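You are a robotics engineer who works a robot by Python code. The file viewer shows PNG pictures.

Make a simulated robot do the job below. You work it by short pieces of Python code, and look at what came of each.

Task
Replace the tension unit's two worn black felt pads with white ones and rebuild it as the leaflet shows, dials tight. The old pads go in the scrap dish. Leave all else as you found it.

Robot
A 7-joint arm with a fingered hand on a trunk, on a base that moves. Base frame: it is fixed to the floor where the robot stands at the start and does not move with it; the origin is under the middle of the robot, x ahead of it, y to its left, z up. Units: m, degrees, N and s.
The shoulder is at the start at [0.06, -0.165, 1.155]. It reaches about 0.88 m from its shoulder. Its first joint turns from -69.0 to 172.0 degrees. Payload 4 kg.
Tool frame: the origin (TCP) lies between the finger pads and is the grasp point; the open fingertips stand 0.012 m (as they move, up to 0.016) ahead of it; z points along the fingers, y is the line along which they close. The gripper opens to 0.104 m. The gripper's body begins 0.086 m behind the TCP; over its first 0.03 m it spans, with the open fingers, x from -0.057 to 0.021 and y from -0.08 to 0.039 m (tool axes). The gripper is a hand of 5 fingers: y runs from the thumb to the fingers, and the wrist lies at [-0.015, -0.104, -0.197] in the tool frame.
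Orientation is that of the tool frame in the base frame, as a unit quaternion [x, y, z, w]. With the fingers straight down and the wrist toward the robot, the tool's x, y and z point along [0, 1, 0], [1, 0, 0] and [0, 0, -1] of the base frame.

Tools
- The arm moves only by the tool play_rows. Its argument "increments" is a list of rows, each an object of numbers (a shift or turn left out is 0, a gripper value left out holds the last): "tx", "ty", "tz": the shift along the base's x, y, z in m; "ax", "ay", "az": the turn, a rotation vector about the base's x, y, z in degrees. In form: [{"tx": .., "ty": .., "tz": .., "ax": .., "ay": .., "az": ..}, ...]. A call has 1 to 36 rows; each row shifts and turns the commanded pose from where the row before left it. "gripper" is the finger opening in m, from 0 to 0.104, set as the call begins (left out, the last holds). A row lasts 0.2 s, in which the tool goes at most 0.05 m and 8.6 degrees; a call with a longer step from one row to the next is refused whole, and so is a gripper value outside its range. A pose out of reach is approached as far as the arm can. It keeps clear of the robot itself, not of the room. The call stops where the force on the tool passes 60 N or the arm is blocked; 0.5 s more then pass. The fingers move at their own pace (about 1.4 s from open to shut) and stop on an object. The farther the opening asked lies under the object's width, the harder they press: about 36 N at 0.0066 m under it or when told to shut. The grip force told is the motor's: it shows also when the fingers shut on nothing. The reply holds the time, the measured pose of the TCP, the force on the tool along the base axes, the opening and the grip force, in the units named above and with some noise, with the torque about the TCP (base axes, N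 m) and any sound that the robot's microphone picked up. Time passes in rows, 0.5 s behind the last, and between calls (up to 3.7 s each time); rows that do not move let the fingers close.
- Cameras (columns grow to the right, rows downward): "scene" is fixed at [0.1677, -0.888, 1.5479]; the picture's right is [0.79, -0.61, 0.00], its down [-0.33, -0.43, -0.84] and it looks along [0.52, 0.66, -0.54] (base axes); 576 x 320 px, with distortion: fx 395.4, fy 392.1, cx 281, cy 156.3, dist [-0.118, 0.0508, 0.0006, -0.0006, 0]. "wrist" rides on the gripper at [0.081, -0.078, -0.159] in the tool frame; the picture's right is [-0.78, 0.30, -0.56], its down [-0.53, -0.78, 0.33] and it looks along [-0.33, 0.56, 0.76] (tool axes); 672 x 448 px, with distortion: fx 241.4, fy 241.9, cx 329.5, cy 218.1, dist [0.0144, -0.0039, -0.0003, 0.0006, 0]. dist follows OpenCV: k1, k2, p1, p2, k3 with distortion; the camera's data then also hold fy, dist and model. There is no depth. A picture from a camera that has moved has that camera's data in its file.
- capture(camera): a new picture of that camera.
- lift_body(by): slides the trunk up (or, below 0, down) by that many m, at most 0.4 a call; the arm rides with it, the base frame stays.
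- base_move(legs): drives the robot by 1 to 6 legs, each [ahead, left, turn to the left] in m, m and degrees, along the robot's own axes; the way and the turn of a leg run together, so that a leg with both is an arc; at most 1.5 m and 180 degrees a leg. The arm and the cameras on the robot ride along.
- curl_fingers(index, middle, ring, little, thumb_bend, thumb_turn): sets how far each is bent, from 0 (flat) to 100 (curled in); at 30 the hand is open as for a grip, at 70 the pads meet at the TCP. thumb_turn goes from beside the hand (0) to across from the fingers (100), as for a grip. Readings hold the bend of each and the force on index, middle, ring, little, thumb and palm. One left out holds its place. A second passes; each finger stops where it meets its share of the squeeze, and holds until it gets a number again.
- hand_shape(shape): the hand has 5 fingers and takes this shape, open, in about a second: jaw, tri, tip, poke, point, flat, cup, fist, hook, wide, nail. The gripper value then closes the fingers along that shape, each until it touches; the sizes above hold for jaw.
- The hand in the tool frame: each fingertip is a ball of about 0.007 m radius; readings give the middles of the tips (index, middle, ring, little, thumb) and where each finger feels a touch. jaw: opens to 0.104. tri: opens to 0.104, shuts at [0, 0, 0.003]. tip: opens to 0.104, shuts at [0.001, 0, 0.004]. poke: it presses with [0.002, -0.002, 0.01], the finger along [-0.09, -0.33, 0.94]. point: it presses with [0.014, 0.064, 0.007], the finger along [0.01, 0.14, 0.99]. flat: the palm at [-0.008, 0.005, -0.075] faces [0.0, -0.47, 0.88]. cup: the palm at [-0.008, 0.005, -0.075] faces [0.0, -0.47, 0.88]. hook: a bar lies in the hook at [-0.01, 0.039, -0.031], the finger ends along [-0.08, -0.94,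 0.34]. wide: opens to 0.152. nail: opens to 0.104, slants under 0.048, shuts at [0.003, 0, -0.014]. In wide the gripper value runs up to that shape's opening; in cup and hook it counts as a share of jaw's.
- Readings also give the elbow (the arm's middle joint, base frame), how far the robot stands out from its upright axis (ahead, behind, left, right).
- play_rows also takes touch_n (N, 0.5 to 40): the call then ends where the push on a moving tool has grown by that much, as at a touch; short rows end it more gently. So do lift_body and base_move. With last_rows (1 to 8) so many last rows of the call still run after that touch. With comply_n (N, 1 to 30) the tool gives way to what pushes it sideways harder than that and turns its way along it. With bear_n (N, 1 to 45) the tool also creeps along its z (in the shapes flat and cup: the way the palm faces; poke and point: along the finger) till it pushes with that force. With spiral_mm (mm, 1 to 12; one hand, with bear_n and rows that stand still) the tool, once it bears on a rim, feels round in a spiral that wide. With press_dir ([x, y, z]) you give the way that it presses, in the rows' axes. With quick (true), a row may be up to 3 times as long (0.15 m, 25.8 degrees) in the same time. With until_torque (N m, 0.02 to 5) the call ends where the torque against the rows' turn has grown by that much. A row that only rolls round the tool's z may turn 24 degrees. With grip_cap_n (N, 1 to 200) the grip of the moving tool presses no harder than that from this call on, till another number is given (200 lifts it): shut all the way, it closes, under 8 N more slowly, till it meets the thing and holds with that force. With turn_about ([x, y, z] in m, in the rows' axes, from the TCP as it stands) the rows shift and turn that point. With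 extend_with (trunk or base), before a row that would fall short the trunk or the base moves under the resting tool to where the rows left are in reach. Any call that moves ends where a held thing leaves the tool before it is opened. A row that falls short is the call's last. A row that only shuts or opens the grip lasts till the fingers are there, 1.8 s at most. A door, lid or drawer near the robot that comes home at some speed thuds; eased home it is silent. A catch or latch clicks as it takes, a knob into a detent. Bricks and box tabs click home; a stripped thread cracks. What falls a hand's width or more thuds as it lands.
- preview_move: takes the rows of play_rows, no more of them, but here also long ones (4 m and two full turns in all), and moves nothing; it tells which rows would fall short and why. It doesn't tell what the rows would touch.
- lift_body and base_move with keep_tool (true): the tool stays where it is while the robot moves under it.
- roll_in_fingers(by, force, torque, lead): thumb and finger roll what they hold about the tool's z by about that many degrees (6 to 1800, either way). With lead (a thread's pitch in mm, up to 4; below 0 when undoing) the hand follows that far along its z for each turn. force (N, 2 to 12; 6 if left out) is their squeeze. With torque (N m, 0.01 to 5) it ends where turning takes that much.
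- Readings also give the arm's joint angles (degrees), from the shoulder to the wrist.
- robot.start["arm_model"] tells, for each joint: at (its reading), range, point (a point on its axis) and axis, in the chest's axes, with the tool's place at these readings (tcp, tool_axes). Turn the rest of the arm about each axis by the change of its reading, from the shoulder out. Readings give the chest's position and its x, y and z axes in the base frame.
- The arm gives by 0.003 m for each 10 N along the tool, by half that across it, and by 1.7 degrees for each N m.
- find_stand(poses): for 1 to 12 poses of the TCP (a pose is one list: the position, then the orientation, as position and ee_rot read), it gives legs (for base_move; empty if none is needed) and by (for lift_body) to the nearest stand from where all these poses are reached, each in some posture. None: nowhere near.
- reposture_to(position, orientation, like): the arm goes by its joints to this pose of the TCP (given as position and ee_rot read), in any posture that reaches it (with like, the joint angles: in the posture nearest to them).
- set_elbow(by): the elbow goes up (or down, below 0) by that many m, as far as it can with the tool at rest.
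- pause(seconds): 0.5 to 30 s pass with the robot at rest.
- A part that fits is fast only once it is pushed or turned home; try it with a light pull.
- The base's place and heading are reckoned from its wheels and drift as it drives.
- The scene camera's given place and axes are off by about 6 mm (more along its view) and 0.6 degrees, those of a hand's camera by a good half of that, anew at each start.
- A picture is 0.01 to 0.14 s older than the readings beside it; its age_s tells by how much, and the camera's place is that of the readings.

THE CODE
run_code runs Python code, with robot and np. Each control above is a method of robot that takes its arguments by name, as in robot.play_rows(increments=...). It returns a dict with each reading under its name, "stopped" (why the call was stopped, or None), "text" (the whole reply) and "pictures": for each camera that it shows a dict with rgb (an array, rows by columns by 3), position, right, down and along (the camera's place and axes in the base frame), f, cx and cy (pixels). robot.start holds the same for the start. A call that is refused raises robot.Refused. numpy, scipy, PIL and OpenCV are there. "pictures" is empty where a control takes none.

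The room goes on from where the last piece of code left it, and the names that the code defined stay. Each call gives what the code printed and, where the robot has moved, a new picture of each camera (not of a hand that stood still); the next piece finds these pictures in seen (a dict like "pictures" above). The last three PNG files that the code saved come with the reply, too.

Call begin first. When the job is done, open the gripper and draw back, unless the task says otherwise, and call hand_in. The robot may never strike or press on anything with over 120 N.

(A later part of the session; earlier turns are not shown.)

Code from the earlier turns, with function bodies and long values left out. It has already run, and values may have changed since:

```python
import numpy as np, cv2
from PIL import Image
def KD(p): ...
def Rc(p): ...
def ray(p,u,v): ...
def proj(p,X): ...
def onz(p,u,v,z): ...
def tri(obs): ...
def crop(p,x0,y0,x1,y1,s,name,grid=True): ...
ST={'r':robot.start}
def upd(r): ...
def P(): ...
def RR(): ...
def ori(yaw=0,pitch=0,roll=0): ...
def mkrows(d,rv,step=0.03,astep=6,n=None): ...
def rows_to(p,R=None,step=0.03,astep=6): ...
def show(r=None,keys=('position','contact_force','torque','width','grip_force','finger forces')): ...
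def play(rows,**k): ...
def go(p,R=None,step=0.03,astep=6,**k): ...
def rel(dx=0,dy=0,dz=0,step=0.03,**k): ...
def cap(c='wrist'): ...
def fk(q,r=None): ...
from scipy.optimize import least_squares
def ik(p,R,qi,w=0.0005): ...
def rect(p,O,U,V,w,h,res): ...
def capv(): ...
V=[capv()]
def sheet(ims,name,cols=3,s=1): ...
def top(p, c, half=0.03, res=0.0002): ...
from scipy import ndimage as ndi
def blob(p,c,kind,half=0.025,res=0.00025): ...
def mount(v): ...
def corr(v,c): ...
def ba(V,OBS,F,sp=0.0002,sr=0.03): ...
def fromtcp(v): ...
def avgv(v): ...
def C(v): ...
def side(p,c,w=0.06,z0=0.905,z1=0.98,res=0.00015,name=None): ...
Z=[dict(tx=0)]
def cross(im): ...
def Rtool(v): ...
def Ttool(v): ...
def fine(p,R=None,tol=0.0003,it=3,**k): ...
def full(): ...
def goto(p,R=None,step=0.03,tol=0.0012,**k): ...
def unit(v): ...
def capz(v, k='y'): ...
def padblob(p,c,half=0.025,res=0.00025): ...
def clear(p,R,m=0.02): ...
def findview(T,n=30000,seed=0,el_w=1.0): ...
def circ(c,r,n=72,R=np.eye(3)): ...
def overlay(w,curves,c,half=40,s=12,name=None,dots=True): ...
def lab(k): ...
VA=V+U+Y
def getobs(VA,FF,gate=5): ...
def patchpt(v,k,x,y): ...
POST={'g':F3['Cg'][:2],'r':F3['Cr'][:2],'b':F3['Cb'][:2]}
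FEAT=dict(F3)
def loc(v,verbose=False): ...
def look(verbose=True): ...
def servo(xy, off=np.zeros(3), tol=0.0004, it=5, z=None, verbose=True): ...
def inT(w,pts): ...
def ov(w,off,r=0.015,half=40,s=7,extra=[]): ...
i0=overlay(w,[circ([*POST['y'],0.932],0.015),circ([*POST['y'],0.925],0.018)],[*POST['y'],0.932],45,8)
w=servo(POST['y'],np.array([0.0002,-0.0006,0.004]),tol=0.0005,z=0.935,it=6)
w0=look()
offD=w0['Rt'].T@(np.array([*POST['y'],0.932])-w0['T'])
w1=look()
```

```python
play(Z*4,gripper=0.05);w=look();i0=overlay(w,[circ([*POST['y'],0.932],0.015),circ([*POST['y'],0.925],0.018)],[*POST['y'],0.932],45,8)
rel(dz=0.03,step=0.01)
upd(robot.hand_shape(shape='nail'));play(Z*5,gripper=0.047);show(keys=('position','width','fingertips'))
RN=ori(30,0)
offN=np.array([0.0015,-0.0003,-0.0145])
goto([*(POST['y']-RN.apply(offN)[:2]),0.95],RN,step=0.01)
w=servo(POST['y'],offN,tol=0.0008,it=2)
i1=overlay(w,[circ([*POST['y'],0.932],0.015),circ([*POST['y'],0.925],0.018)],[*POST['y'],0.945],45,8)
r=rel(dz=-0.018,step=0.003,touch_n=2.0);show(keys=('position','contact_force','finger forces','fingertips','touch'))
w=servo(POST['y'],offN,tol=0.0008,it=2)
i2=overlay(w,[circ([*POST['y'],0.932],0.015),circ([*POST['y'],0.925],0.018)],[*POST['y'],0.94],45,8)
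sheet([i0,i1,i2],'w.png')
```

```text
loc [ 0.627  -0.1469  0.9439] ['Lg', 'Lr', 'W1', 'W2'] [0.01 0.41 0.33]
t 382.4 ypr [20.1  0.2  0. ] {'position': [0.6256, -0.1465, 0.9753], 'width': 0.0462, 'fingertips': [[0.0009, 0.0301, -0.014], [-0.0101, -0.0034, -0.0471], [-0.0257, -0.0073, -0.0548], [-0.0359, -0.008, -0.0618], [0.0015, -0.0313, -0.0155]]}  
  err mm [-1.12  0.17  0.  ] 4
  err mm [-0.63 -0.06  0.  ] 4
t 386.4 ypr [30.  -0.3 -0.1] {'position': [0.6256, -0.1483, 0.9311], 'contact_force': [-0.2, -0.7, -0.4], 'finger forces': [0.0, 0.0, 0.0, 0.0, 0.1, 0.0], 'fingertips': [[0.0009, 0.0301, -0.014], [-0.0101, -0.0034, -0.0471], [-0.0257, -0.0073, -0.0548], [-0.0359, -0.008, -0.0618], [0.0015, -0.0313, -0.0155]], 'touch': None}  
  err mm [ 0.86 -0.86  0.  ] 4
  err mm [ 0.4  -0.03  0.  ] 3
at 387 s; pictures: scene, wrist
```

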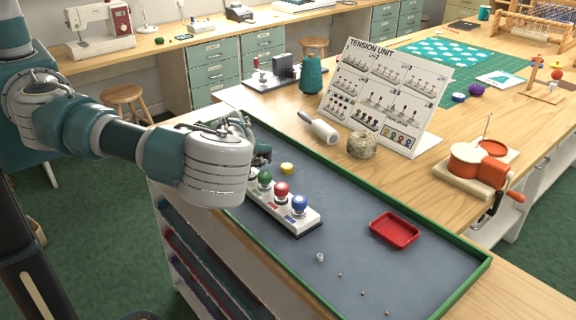

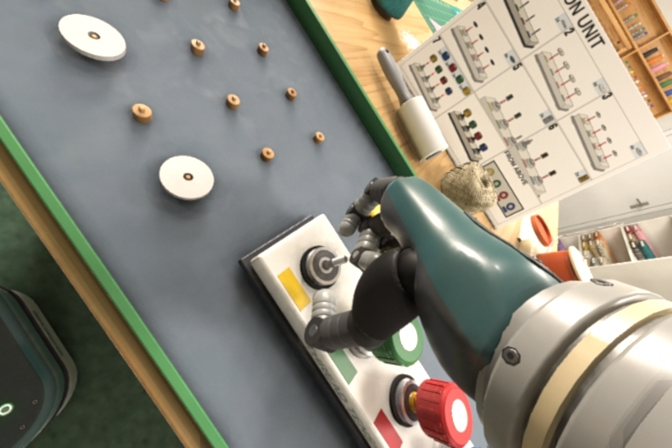

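```python
r=rel(dz=-0.022,step=0.001,touch_n=2.0);show(keys=('position','contact_force','finger forces','fingertips','touch'))
w=look();r=upd(robot.pause(seconds=1));print(r.get('mean force'),r['finger forces'],r.get('touch'))
i3=overlay(w,[circ([*POST['y'],0.932],0.015),circ([*POST['y'],0.925],0.018)],[*POST['y'],0.93],65,8)
sheet([i0,i3],'w2.png',cols=2)
```

```text
t 391.5 ypr [30.  -0.3 -0.1] {'position': [0.6255, -0.1485, 0.9146], 'contact_force': [0.0, -0.1, 0.8], 'finger forces': [0.0, 0.1, 0.0, 0.0, 0.4, 0.0], 'fingertips': [[0.0009, 0.0301, -0.014], [-0.0101, -0.0034, -0.0471], [-0.0257, -0.0073, -0.0548], [-0.0359, -0.008, -0.0618], [0.0015, -0.0313, -0.0155]], 'touch': [None, None, None, None, [-0.0028, -0.0262, -0.0058]]} STOP: stopped in row 20: the force on the tool changed by as much as was asked; the commanded pose now lies on the row's line, as far along as the tool got
loc [ 0.6258 -0.1495  0.9153] ['W1', 'W2'] [ 1.07 -0.34 -0.14]
[-0.12, -0.3, 0.79] [0.1, 0.0, 0.1, 0.1, 1.0, 0.0] [None, None, None, None, [-0.0015, -0.0263, -0.0062]]
at 392 s; pictures: scene, wrist
```

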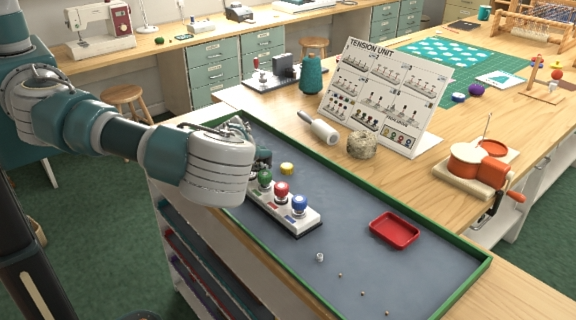

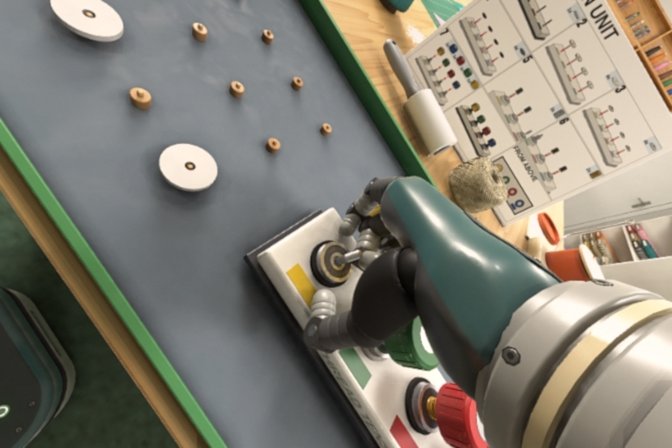

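View /workdir/runs/start0/w2.png

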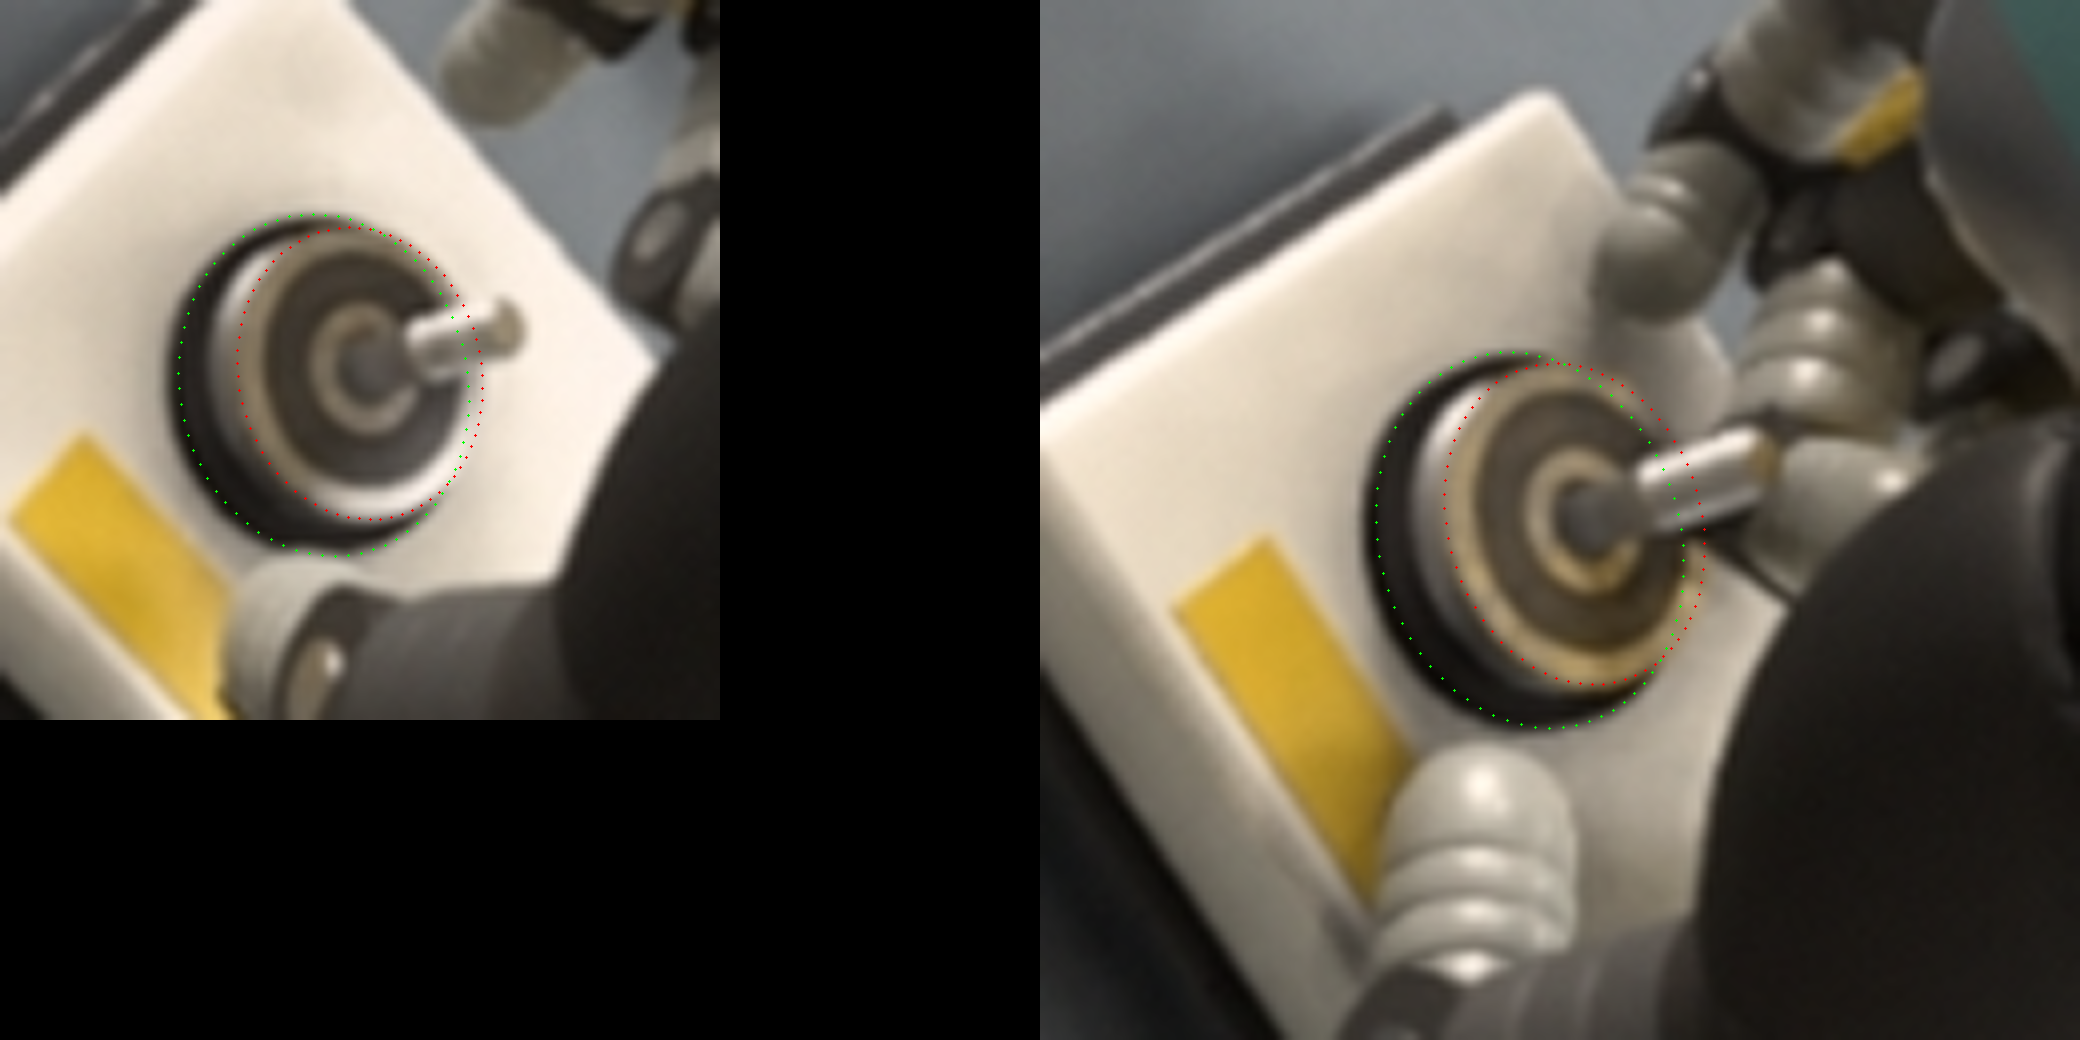

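```python
for k in range(3):
    r=play([dict(tz=-0.0007)]+Z*3);show(keys=('position','mean force','finger forces','fingertips','touch'));w=look()
```

```text
t 393.6 ypr [30.  -0.2 -0. ] {'position': [0.6261, -0.1484, 0.9139], 'mean force': [-0.69, -0.61, 3.67], 'finger forces': [0.1, 0.0, 0.0, 0.0, 3.6, 0.0], 'fingertips': [[0.0009, 0.0301, -0.014], [-0.0101, -0.0034, -0.0471], [-0.0257, -0.0073, -0.0548], [-0.0359, -0.008, -0.0618], [0.0007, -0.0307, -0.0147]], 'touch': [None, None, None, None, [-0.0032, -0.0255, -0.0061]]}  
loc [ 0.6263 -0.1485  0.915 ] ['W1', 'W2'] [ 0.41 -0.16 -0.35]
t 394.6 ypr [30.  -0.2 -0. ] {'position': [0.6261, -0.1488, 0.9137], 'mean force': [-0.74, -0.48, 5.27], 'finger forces': [0.3, 0.0, 0.1, 0.0, 5.6, 0.1], 'fingertips': [[0.0009, 0.0301, -0.014], [-0.0101, -0.0034, -0.0471], [-0.0257, -0.0073, -0.0548], [-0.0359, -0.008, -0.0618], [0.0013, -0.0306, -0.0147]], 'touch': [[0.0052, 0.0263, -0.0055], None, None, None, [-0.0017, -0.0262, -0.006]]}  
loc [ 0.6263 -0.1489  0.9148] ['W1', 'W2'] [ 0.44 -0.15 -0.45]
t 395.5 ypr [30.  -0.1 -0.1] {'position': [0.6261, -0.1483, 0.914], 'mean force': [-1.58, -1.08, 6.17], 'finger forces': [0.1, 0.1, 0.1, 0.0, 6.2, 0.1], 'fingertips': [[0.0008, 0.0307, -0.0133], [-0.0101, -0.0034, -0.0471], [-0.0257, -0.0073, -0.0548], [-0.0359, -0.008, -0.0618], [0.0012, -0.0308, -0.014]], 'touch': [None, None, None, None, [-0.0029, -0.0263, -0.0058]]}  
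loc [ 0.6264 -0.1484  0.915 ] ['W1', 'W2'] [ 0.41 -0.16 -0.36]
at 396 s; pictures: scene, wrist
```

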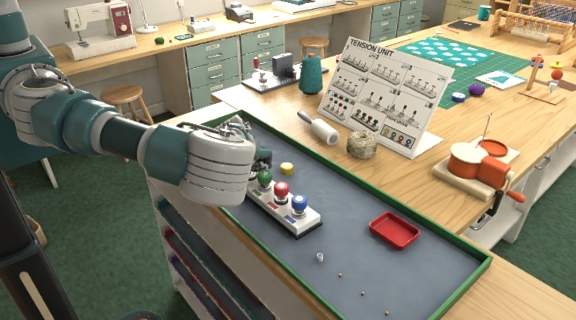

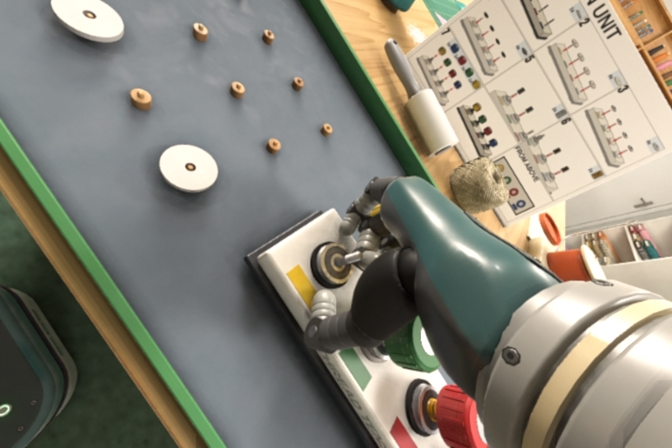

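```python
rel(dz=0.009,step=0.003)
RN=ori(30,-0.8)
offN=np.array([0.002,-0.0002,-0.006])
play(rows_to(P(),RN)+Z,gripper=0.036);print(ST['r']['fingertips'])
w=servo(POST['y'],offN,tol=0.0005,z=0.923,it=8)
r=play(Z*8,gripper=0.0,grip_cap_n=4);show(keys=('position','width','grip_force','finger forces','fingertips','touch','mean force'))
w0=look();offD=w0['Rt'].T@(np.array([*POST['y'],0.932])-w0['T']);print(offD)
Image.fromarray(ov(w0,offD,half=50,s=10)).save('w.png')
```

```text
[[0.0023, 0.0243, -0.0135], [-0.009, -0.0045, -0.0474], [-0.0248, -0.0075, -0.0558], [-0.0364, -0.0079, -0.0618], [0.0012, -0.0258, -0.0147]]
  err mm [ 1.14 -0.69  1.36] 4
  err mm [ 0.89 -0.33  0.7 ] 4
  err mm [-0.27  0.64  0.32] 4
  err mm [-0.53 -0.2   0.59] 4
  err mm [-0.51 -0.97  0.22] 4
  err mm [-0.43  0.04 -0.13] 4
t 402.5 ypr [30.1  0.9  0.2] {'position': [0.6253, -0.149, 0.9244], 'width': 0.0209, 'grip_force': 4.4, 'finger forces': [6.4, 0.1, 0.1, 0.0, 8.4, 0.1], 'fingertips': [[0.0022, 0.0168, -0.013], [-0.009, -0.0031, -0.055], [-0.0252, -0.0065, -0.0626], [-0.0363, -0.0061, -0.0682], [0.0031, -0.0197, -0.0138]], 'touch': [[0.0014, 0.0118, -0.0074], None, None, None, [0.0006, -0.0154, -0.0081]], 'mean force': [0.02, 0.02, 0.91]}  
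loc [ 0.626  -0.1499  0.9238] ['Ly', 'Lg', 'Cg', 'W1'] [0.82 0.13 0.54]
[ 0.0021 -0.0003 -0.0082]
at 403 s; pictures: scene, wrist, w.png
```

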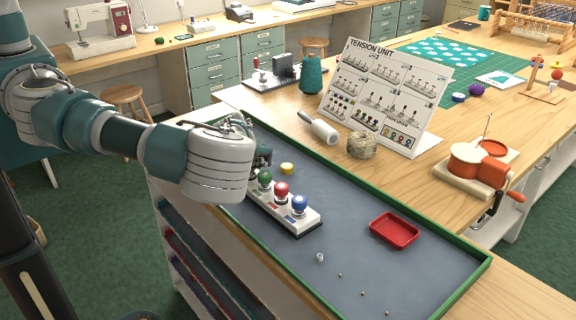

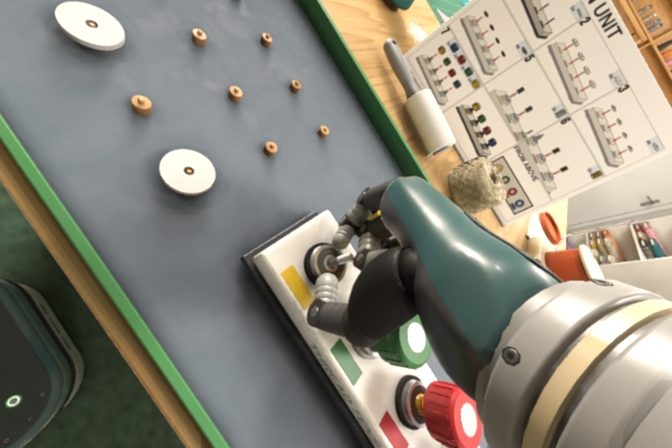

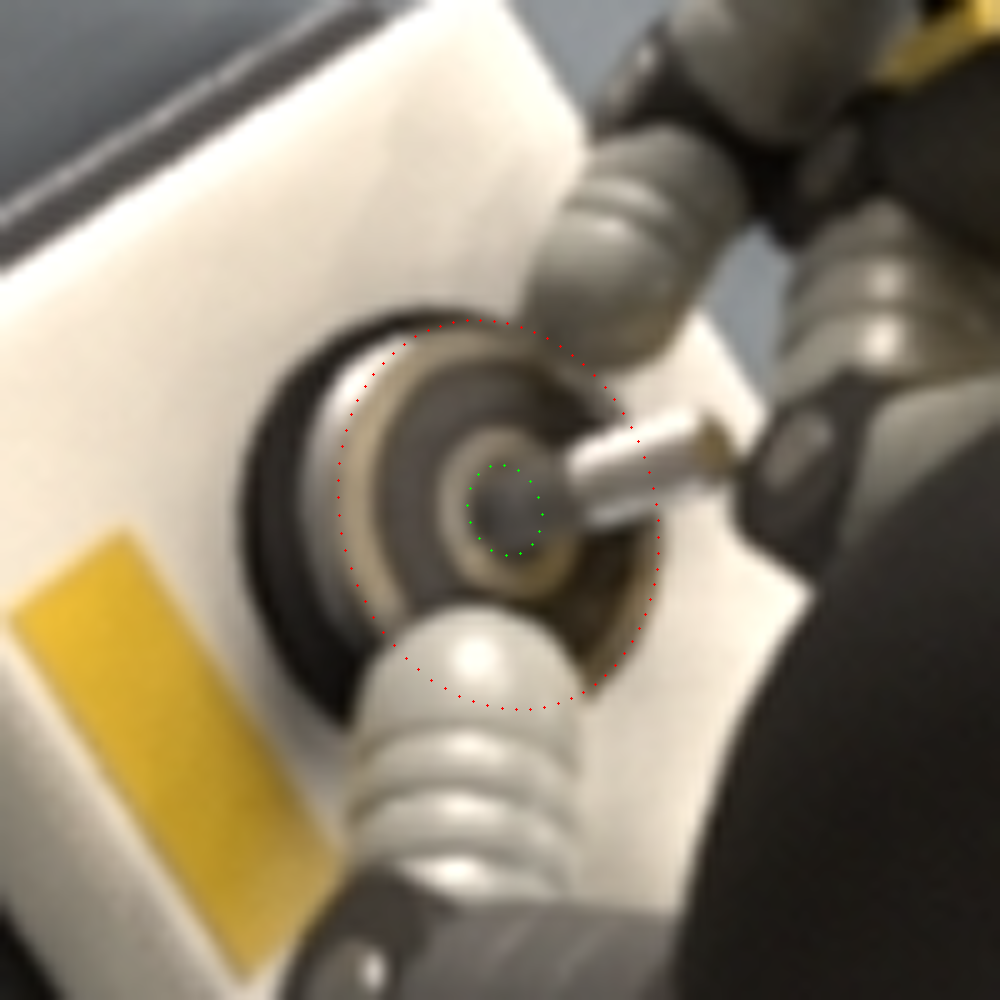

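```python
KEYS=('position','width','grip_force','finger forces','touch','contact_force','mean force')
r=play([dict(tz=0.004)]*2+Z*2);show(keys=KEYS)
w1=look();Image.fromarray(ov(w1,offD,half=50,s=10)).save('w.png')
```

```text
t 403.6 ypr [30.1  0.9  0.2] {'position': [0.627, -0.1507, 0.9315], 'width': 0.0204, 'grip_force': 3.9, 'finger forces': [6.1, 0.0, 0.0, 0.1, 8.5, 0.0], 'touch': [[0.0009, 0.0131, -0.007], None, None, None, [0.0023, -0.0148, -0.0081]], 'contact_force': [-0.3, -0.1, 1.1], 'mean force': [-0.39, 0.19, 0.03]}  
loc [ 0.6267 -0.1499  0.9309] ['Ly', 'Cg', 'W1', 'W2'] [-0.07  0.38 -0.53]
at 404 s; pictures: scene, wrist, w.png
```

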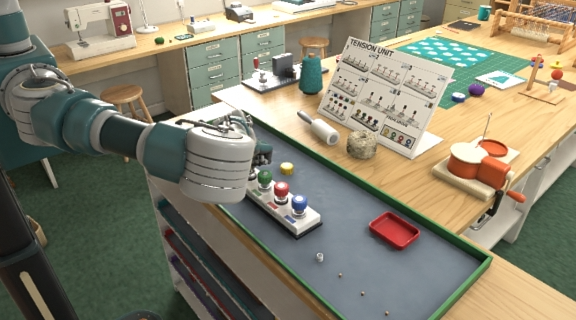

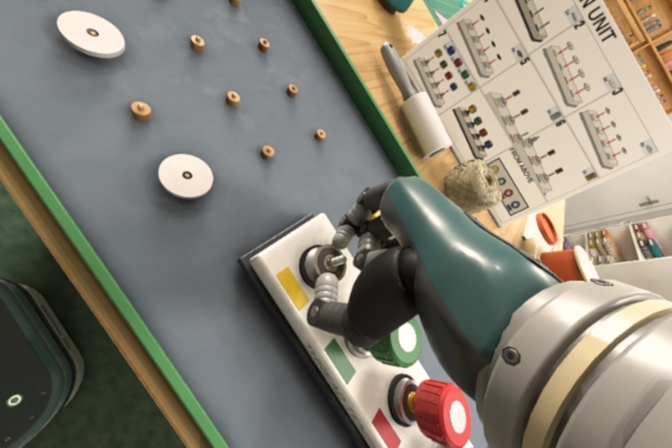

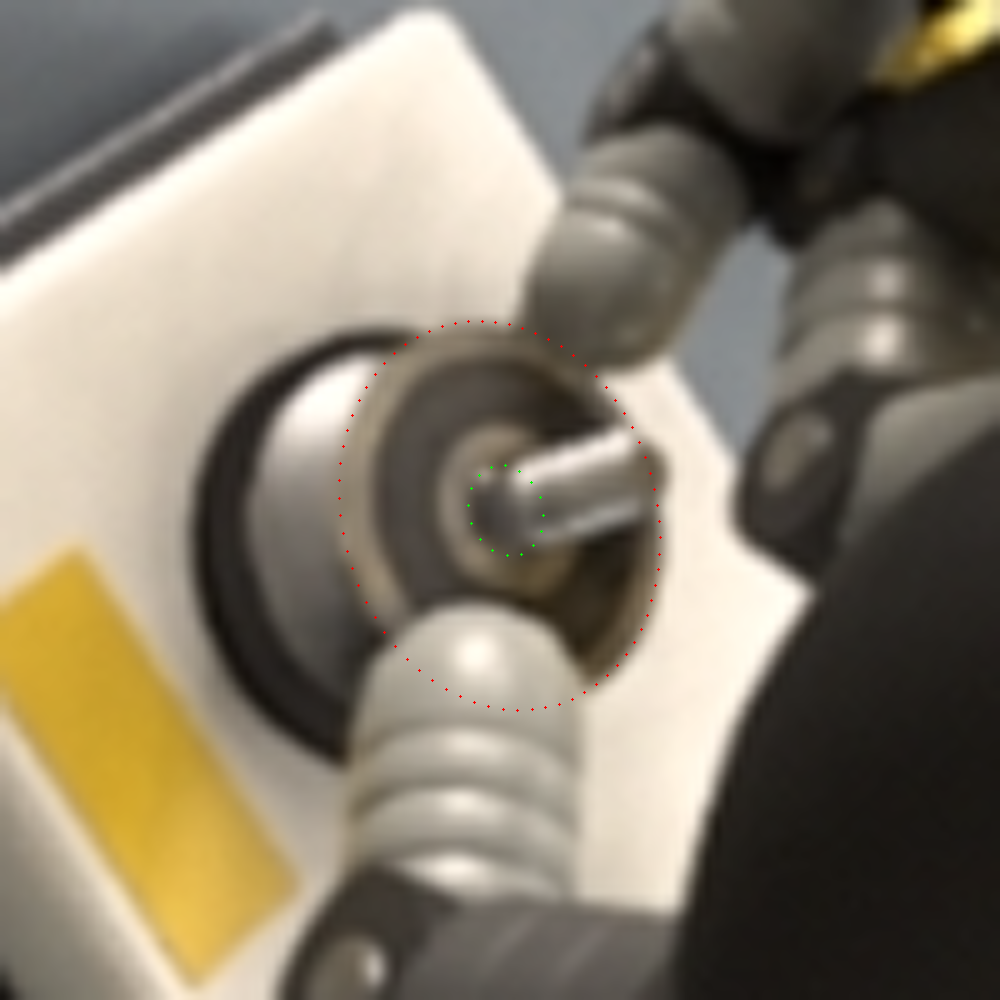

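```python
r=play([dict(tz=0.005)]*7+Z*2);show(keys=KEYS)
w1=look();i0=ov(w1,offD,half=40,s=10)
PEG={}
PEG['b0']=tri([(C(V[8]),208.5,257.5),(C(V[9]),915-672,265),(C(V[10]),216,711-448),(C(V[11]),271.5,319)])[0]
PEG['b1']=tri([(C(V[8]),171,219),(C(V[9]),870.5-672,218.5),(C(V[10]),208,651-448),(C(V[11]),214.5,295)])[0]
PEG['c0']=tri([(C(V[8]),255,219),(C(V[9]),964.5-672,219),(C(V[10]),290.5,702-448),(C(V[11]),298,251.5)])[0]
PEG['c1']=tri([(C(V[8]),224.5,186),(C(V[9]),929-672,179),(C(V[10]),280,653-448),(C(V[11]),253,225.5)])[0]
PEG['a1']=tri([(C(V[8]),93.5,267),(C(V[9]),778-672,280),(C(V[10]),96.5,648-448),(C(V[11]),157.5,398)])[0]
print(PEG)
if not r['stopped']:
    rel(dz=0.02)
    t=PEG['c0'][:2]-RN.apply(offD)[:2]
    go([*t,0.985],RN);goto([*t,0.935],RN,step=0.015);show(keys=KEYS)
    w=look();c=PEG['c0']
    i1=overlay(w,[circ([*c[:2],0.896],0.006,30),circ([*c[:2],0.8995],0.0015,12),inT(w,circ(offD,0.015))],w['T']+[0,0,-0.012],40,10)
    sheet([i0,i1],'w2.png',cols=2)
```

```text
t 405.5 ypr [30.1  0.9  0.2] {'position': [0.6268, -0.1503, 0.9655], 'width': 0.0205, 'grip_force': 3.9, 'finger forces': [6.2, 0.0, 0.0, 0.0, 9.0, 0.0], 'touch': [[0.0012, 0.0135, -0.0064], None, None, None, [0.0022, -0.0156, -0.0078]], 'contact_force': [0.1, 0.1, 0.3], 'mean force': [-0.29, -0.21, 0.17]}  
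loc [ 0.6268 -0.1503  0.9662] ['Ly', 'Lg', 'Lr', 'Cr', 'W1', 'W2'] [-0.08 -0.35  0.15]
{'b0': array([ 0.6605, -0.0306,  0.8964]), 'b1': array([0.6583, 0.0308, 0.8973]), 'c0': array([ 0.7398, -0.0278,  0.8969]), 'c1': array([0.7377, 0.0335, 0.8975]), 'a1': array([0.5788, 0.0283, 0.8966])}
t 410.2 ypr [30.   0.8 -0.2] {'position': [0.7422, -0.03, 0.9362], 'width': 0.0203, 'grip_force': 4.4, 'finger forces': [5.2, 0.0, 0.0, 0.0, 8.4, 0.0], 'touch': [[-0.0002, 0.0122, -0.0077], None, None, None, [0.0028, -0.015, -0.0079]], 'contact_force': [0.3, -0.8, 0.9], 'mean force': None}  
loc [ 0.7423 -0.0296  0.9358] [] [0. 0. 0.]
at 410 s; pictures: scene, wrist, w2.png
```

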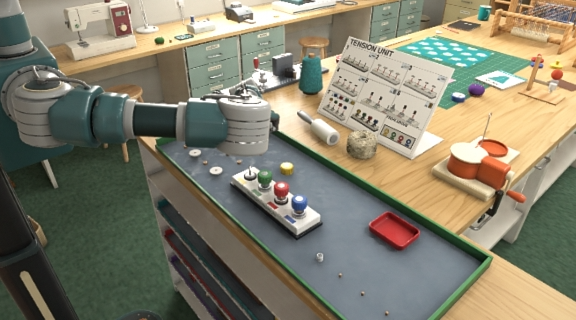

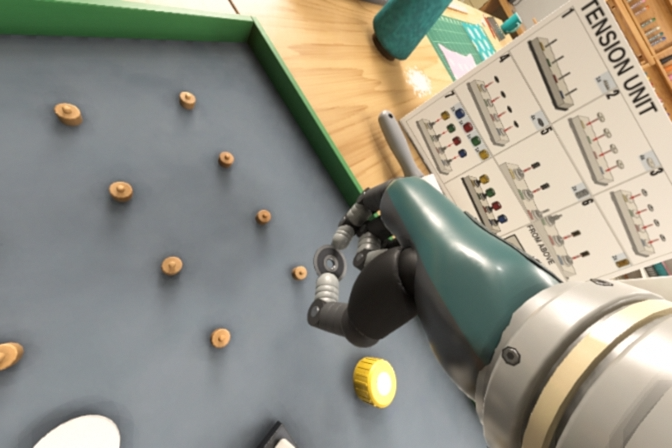

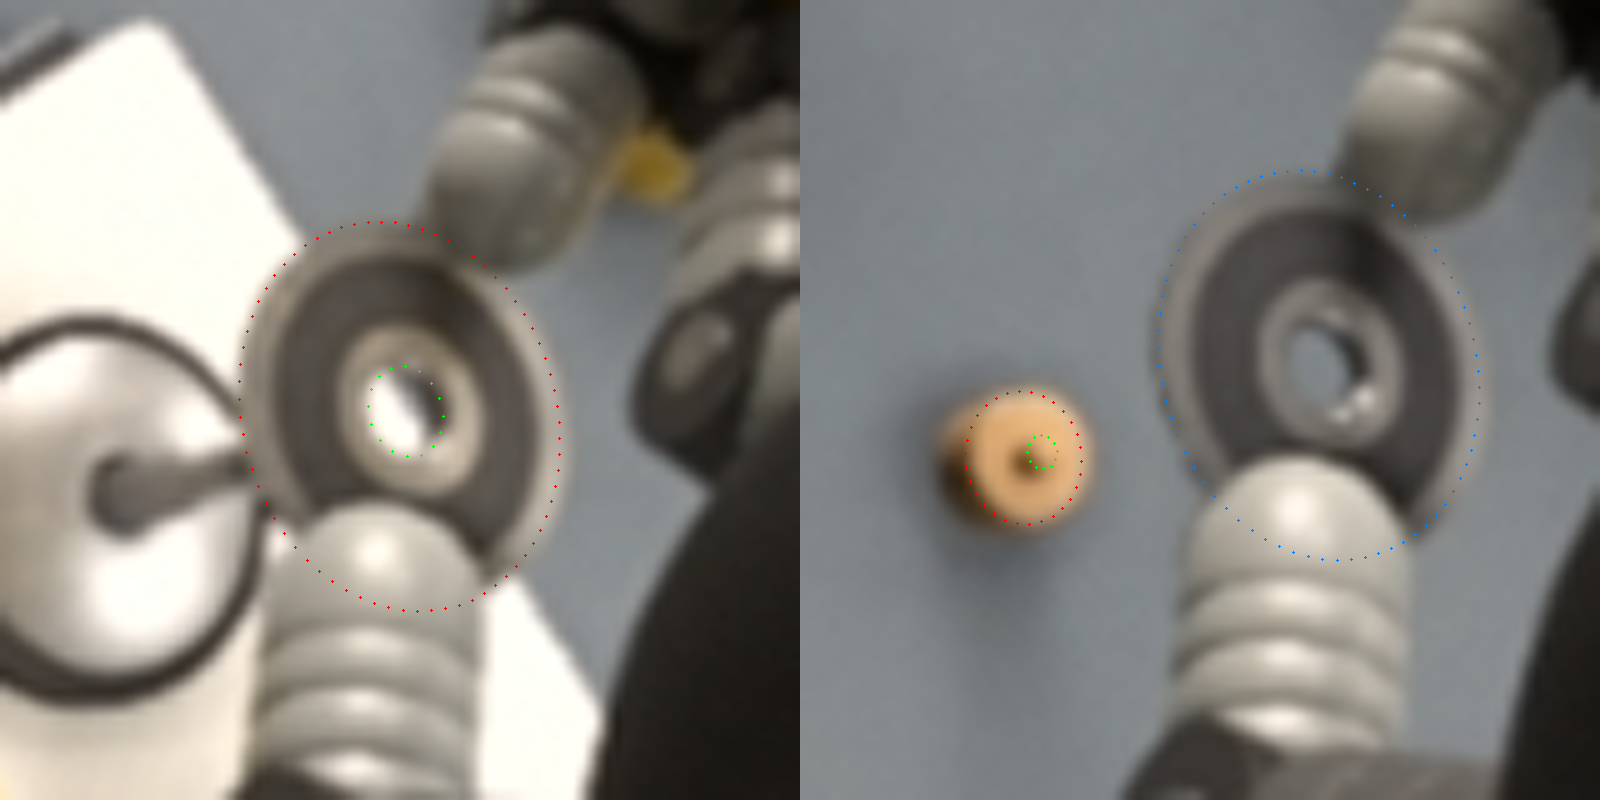

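```python
def pegblob(w,X):
    u=proj(w,X)[0];Xc=Rc(w).T@(X-w['position'])
    if Xc[2]<0.05: return None
    rad=0.007*241/Xc[2]*np.linalg.norm(Xc)/Xc[2]*1.25+4
    x0,y0,x1,y1=int(u[0]-rad),int(u[1]-rad),int(u[0]+rad)+1,int(u[1]+rad)+1
    if x0<0 or y0<0 or x1>672 or y1>448: return None
    im=w['rgb'][y0:y1,x0:x1].astype(float);s=(im[...,0]-im[...,2])/(im[...,0]+im[...,2]+20)
    bg=np.median(np.r_[s[0],s[-1],s[:,0],s[:,-1]])
    if bg>0.02 or np.max(np.r_[s[0],s[-1],s[:,0],s[:,-1]])>bg+0.09: return None
    m=np.clip((s-bg-0.06)/0.12,0,1)
    hull=cv2.contourArea(cv2.convexHull(proj(w,np.vstack([circ(X+[0,0,0.0045],0.006,24),circ(X-[0,0,0.0045],0.006,24)])).astype('f4')))
    if not(0.8<m.sum()/hull<1.5): return None
    y,x=ndi.center_of_mass(m);return np.array([x+x0,y+y0]),m.sum()/hull
ex=(PEG['c0']-PEG['b0'])*[1,1,0];ey=(PEG['b1']-PEG['b0'])*[1,1,0]
WL=[loc(v) for v in VA]+[w]
PF={}
for ci,cn in enumerate('abc'):
    for j in range(4):
        k=cn+str(j)
        if k in('a0','a2'):continue
        X=PEG['b0']+(ci-1)*ex+j*ey;X[2]=0.8918
        ob=[(ww,*b[0]) for ww in WL for b in [pegblob(ww,X)] if b is not None and np.linalg.norm(ww['position']-X)<0.36]
        if len(ob)>=3:
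            Xn,e=tri(ob);PF[k]=Xn;print(k,Xn,len(ob),np.mean(e).round(5))
for k in PF: FEAT['P'+k]=PF[k]
def detect(w,k,X): return padblob(w,X) if k[0]=='W' else pegblob(w,X) if k[0]=='P' else blob(w,X,k[0])
def loc(v,verbose=False):
    w=C(v);ob=[]
    for k,X in FEAT.items():
        b=detect(w,k,X)
        if b is not None and np.linalg.norm(b[0]-proj(w,X)[0])<2.5: ob.append((k,X,b[0]))
    def f(e):
        ww=corr(w,e);return np.r_[np.ravel([(proj(ww,X)[0]-uv)/(0.4 if k[0]=='P' else 0.25) for k,X,uv in ob]),e[:3]/0.0004,e[3:]/np.radians(0.04)]
    e=least_squares(f,np.zeros(6),x_scale=0.001,loss='soft_l1').x if ob else np.zeros(6)
    ww=corr(w,e);ww['T']=Ttool(v)+(ww['position']-w['position']);ww['Rt']=Rtool(v);ww['n']=[k for k,_,_ in ob]
    if verbose: print('loc',ww['T'],len(ww['n']),(e[:3]*1000).round(2))
    return ww
w=look()
```

```text
a1 [0.5787 0.0286 0.8924] 7 0.00011
b0 [ 0.6609 -0.0306  0.8924] 12 0.00026
b1 [0.6587 0.0313 0.8924] 9 0.00022
b2 [0.6566 0.0931 0.8926] 5 0.00016
b3 [0.6545 0.1551 0.8924] 4 0.00012
c0 [ 0.741  -0.0278  0.8925] 7 0.00031
c1 [0.7387 0.034  0.8928] 5 0.0002
c2 [0.7367 0.0958 0.8925] 4 0.0002
c3 [0.7346 0.1577 0.8924] 3 0.0003
loc [ 0.7424 -0.0293  0.9359] 8 [-0.03 -0.24  0.05]
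at 410 s; pictures: none, as the robot has not moved
```

```python
offD=np.array([0.0017,-0.0003,-0.0082])
c=PF['c0']
rel(dz=0.8995-w['T'][2],step=0.008)
w=servo(c[:2],offD,tol=0.0006,z=0.8985,it=5)
i0=ov(w,offD,s=8,extra=[circ([*c[:2],0.9],0.0015,12)])
r=rel(dz=-0.009,step=0.001,touch_n=1.8);show(keys=KEYS)
w=look();i1=ov(w,offD,s=8,extra=[circ([*c[:2],0.9],0.0015,12)]);print(inT(w,offD))
sheet([i0,i1],'w2.png',cols=2)
```

```text
err mm [ 0.68 -0.05 -0.73] 7
  err mm [-0.25  1.   -0.51] 7
  err mm [ 0.24  0.76 -0.64] 7
  err mm [-0.25 -0.12 -0.58] 7
t 415.9 ypr [30.   0.8 -0.2] {'position': [0.7437, -0.0288, 0.8903], 'width': 0.0203, 'grip_force': 4.5, 'finger forces': [5.5, 0.0, 0.1, 0.0, 9.3, 0.1], 'touch': [[-0.0001, 0.0121, -0.0083], None, None, None, [0.0026, -0.0149, -0.0083]], 'contact_force': [0.3, 0.2, 0.0], 'mean force': None} STOP: stopped in row 9: the force on the tool changed by as much as was asked; the commanded pose now lies on the row's line, as far along as the tool got
loc [ 0.7428 -0.0287  0.8904] 7 [-0.46  0.11 -0.26]
[[ 0.7418 -0.0273  0.8986]]
at 416 s; pictures: scene, wrist, w2.png
```

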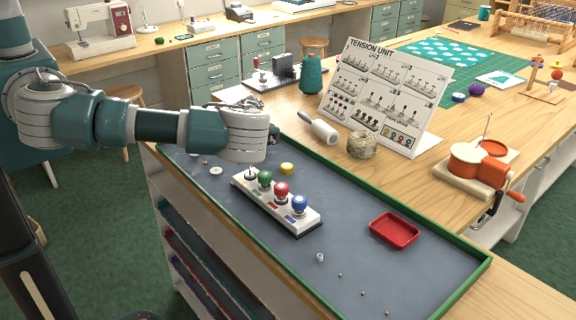

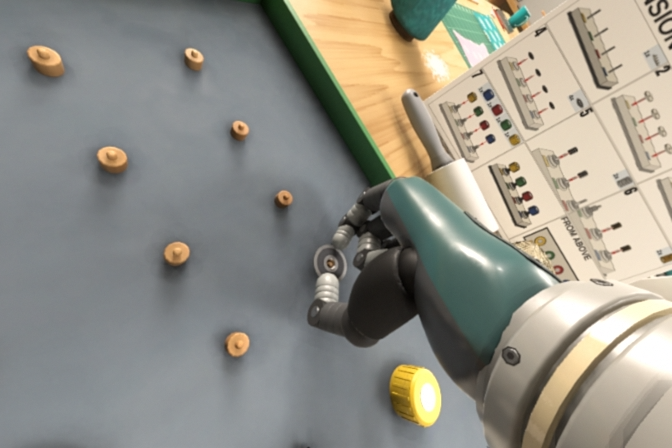

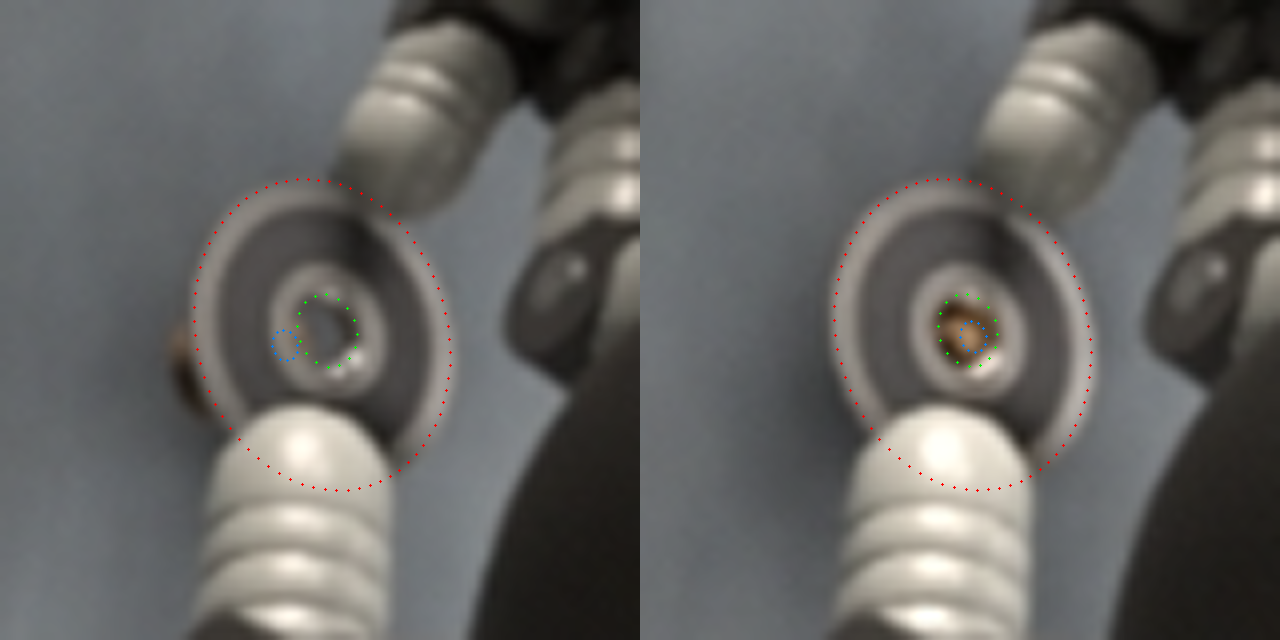

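```python
play(Z*6,gripper=0.04);show(keys=KEYS)
w=look();i0=overlay(w,[circ([*c[:2],0.899],0.015)],[*c[:2],0.899],40,8)
rel(dz=0.03,step=0.008);w=look();i1=overlay(w,[circ([*c[:2],0.899],0.015)],[*c[:2],0.899],40,8)
rel(dz=0.07)
t=POST['y']-RN.apply(offN)[:2]
go([*t,0.99],RN);goto([*t,0.945],RN,step=0.012)
w=look();i2=overlay(w,[circ([*POST['y'],0.925],0.015),circ([*POST['y'],0.925],0.018)],[*POST['y'],0.93],40,8)
sheet([i0,i1,i2],'w2.png',cols=3)
```

```text
t 418.1 ypr [30.   0.8 -0.2] {'position': [0.743, -0.0285, 0.8901], 'width': 0.0412, 'grip_force': 0.1, 'finger forces': [0.1, 0.0, 0.0, 0.0, 0.0, 0.0], 'touch': None, 'contact_force': [-0.3, -0.5, -0.2], 'mean force': [0.03, 0.06, 0.03]}  
loc [ 0.7423 -0.0282  0.8903] 7 [-0.11  0.   -0.59]
loc [ 0.7426 -0.0294  0.9213] 7 [-0.68  0.07 -0.2 ]
loc [ 0.6263 -0.1503  0.9446] 10 [0.54 0.5  0.09]
at 425 s; pictures: scene, wrist, w2.png
```

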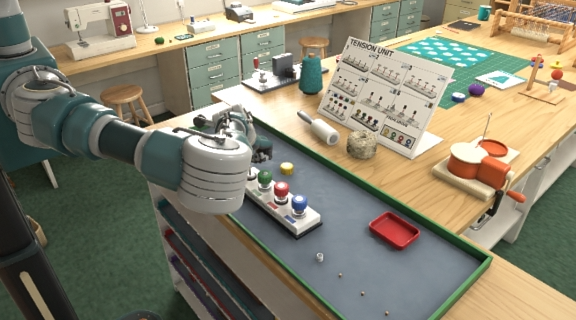

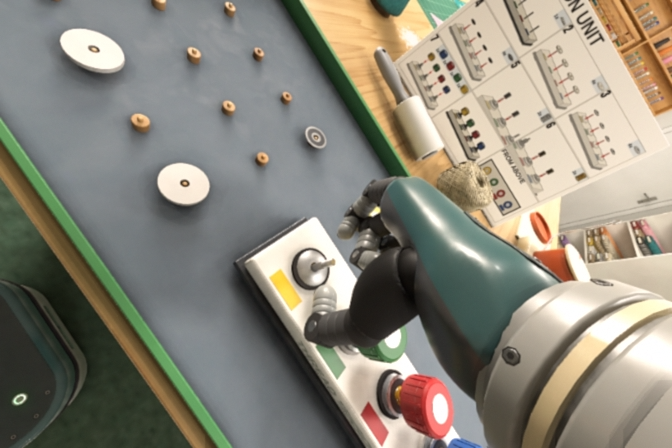

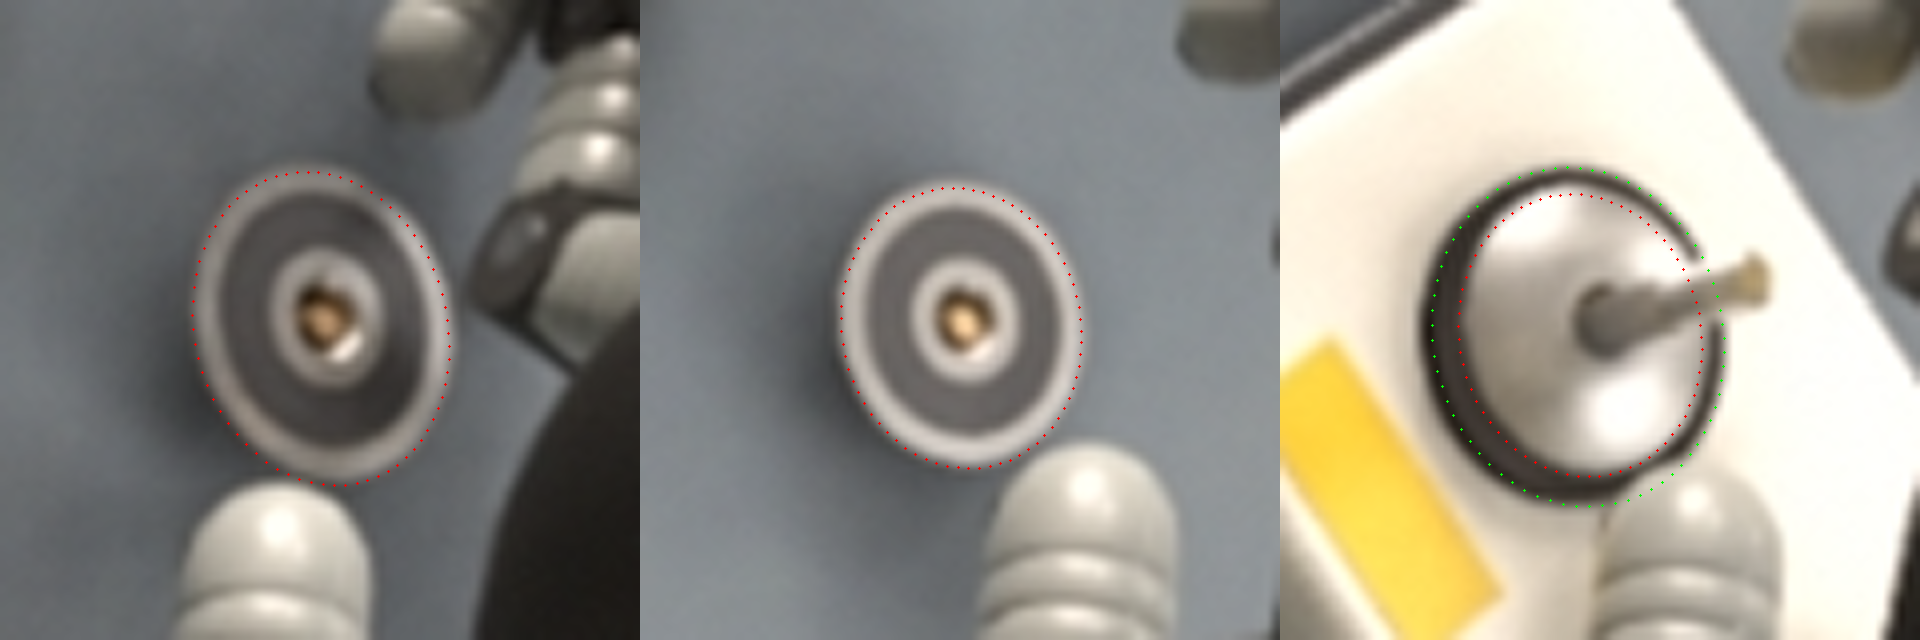

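```python
play(Z*4,gripper=0.0275);print(ST['r']['fingertips'],ST['r']['width'])
offN=np.array([0.002,-0.0006,-0.006])
rel(dz=0.925-P()[2],step=0.005,touch_n=2);show(keys=KEYS)
w=servo(POST['y'],offN,tol=0.0004,z=0.9215,it=8)
i0=overlay(w,[circ([*POST['y'],0.925],0.015),circ([*POST['y'],0.925],0.018)],[*POST['y'],0.93],45,8)
r=play(Z*8,bear_n=3);show(keys=KEYS+('fingertips',))
w=look();i1=overlay(w,[circ([*POST['y'],0.925],0.015),circ([*POST['y'],0.925],0.018)],[*POST['y'],0.93],45,8)
if r.get('touch'): print([ (inT(w,t)[0]-[*POST['y'],0]).round(4) for t in r['touch'] if t])
sheet([i0,i1],'w2.png',cols=2)
```

```text
[[0.0027, 0.0216, -0.0141], [-0.0088, -0.0043, -0.0469], [-0.0235, -0.0074, -0.0564], [-0.0358, -0.0073, -0.0619], [0.0018, -0.0221, -0.0152]] 0.0281
t 427.5 ypr [29.5  1.   0.3] {'position': [0.6265, -0.1499, 0.9236], 'width': 0.0281, 'grip_force': 0.0, 'finger forces': [0.0, 0.0, 0.0, 0.1, 0.0, 0.1], 'touch': None, 'contact_force': [-1.4, 0.4, -0.5], 'mean force': None}  
  err mm [-0.21  0.17 -1.76] 10
  err mm [ 0.3   0.04 -1.66] 10
  err mm [0.29 0.67 0.09] 10
  err mm [ 0.24 -0.23 -0.42] 10
t 431.2 ypr [29.5  1.   0.3] {'position': [0.6261, -0.1497, 0.9168], 'width': 0.0281, 'grip_force': 0.1, 'finger forces': [0.0, 0.0, 0.0, 0.1, 3.7, 0.0], 'touch': [None, None, None, None, [-0.0022, -0.0173, -0.0075]], 'contact_force': [-0.1, -0.6, 3.5], 'mean force': [-0.46, -0.1, 1.63], 'fingertips': [[0.0027, 0.0216, -0.0141], [-0.0088, -0.0043, -0.0469], [-0.0235, -0.0074, -0.0564], [-0.0358, -0.0073, -0.0619], [0.0018, -0.0221, -0.0152]]}  
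loc [ 0.6264 -0.1494  0.9169] 10 [ 1.02  0.07 -1.01]
[array([-0.0123, -0.0117,  0.9247])]
at 431 s; pictures: scene, wrist, w2.png
```

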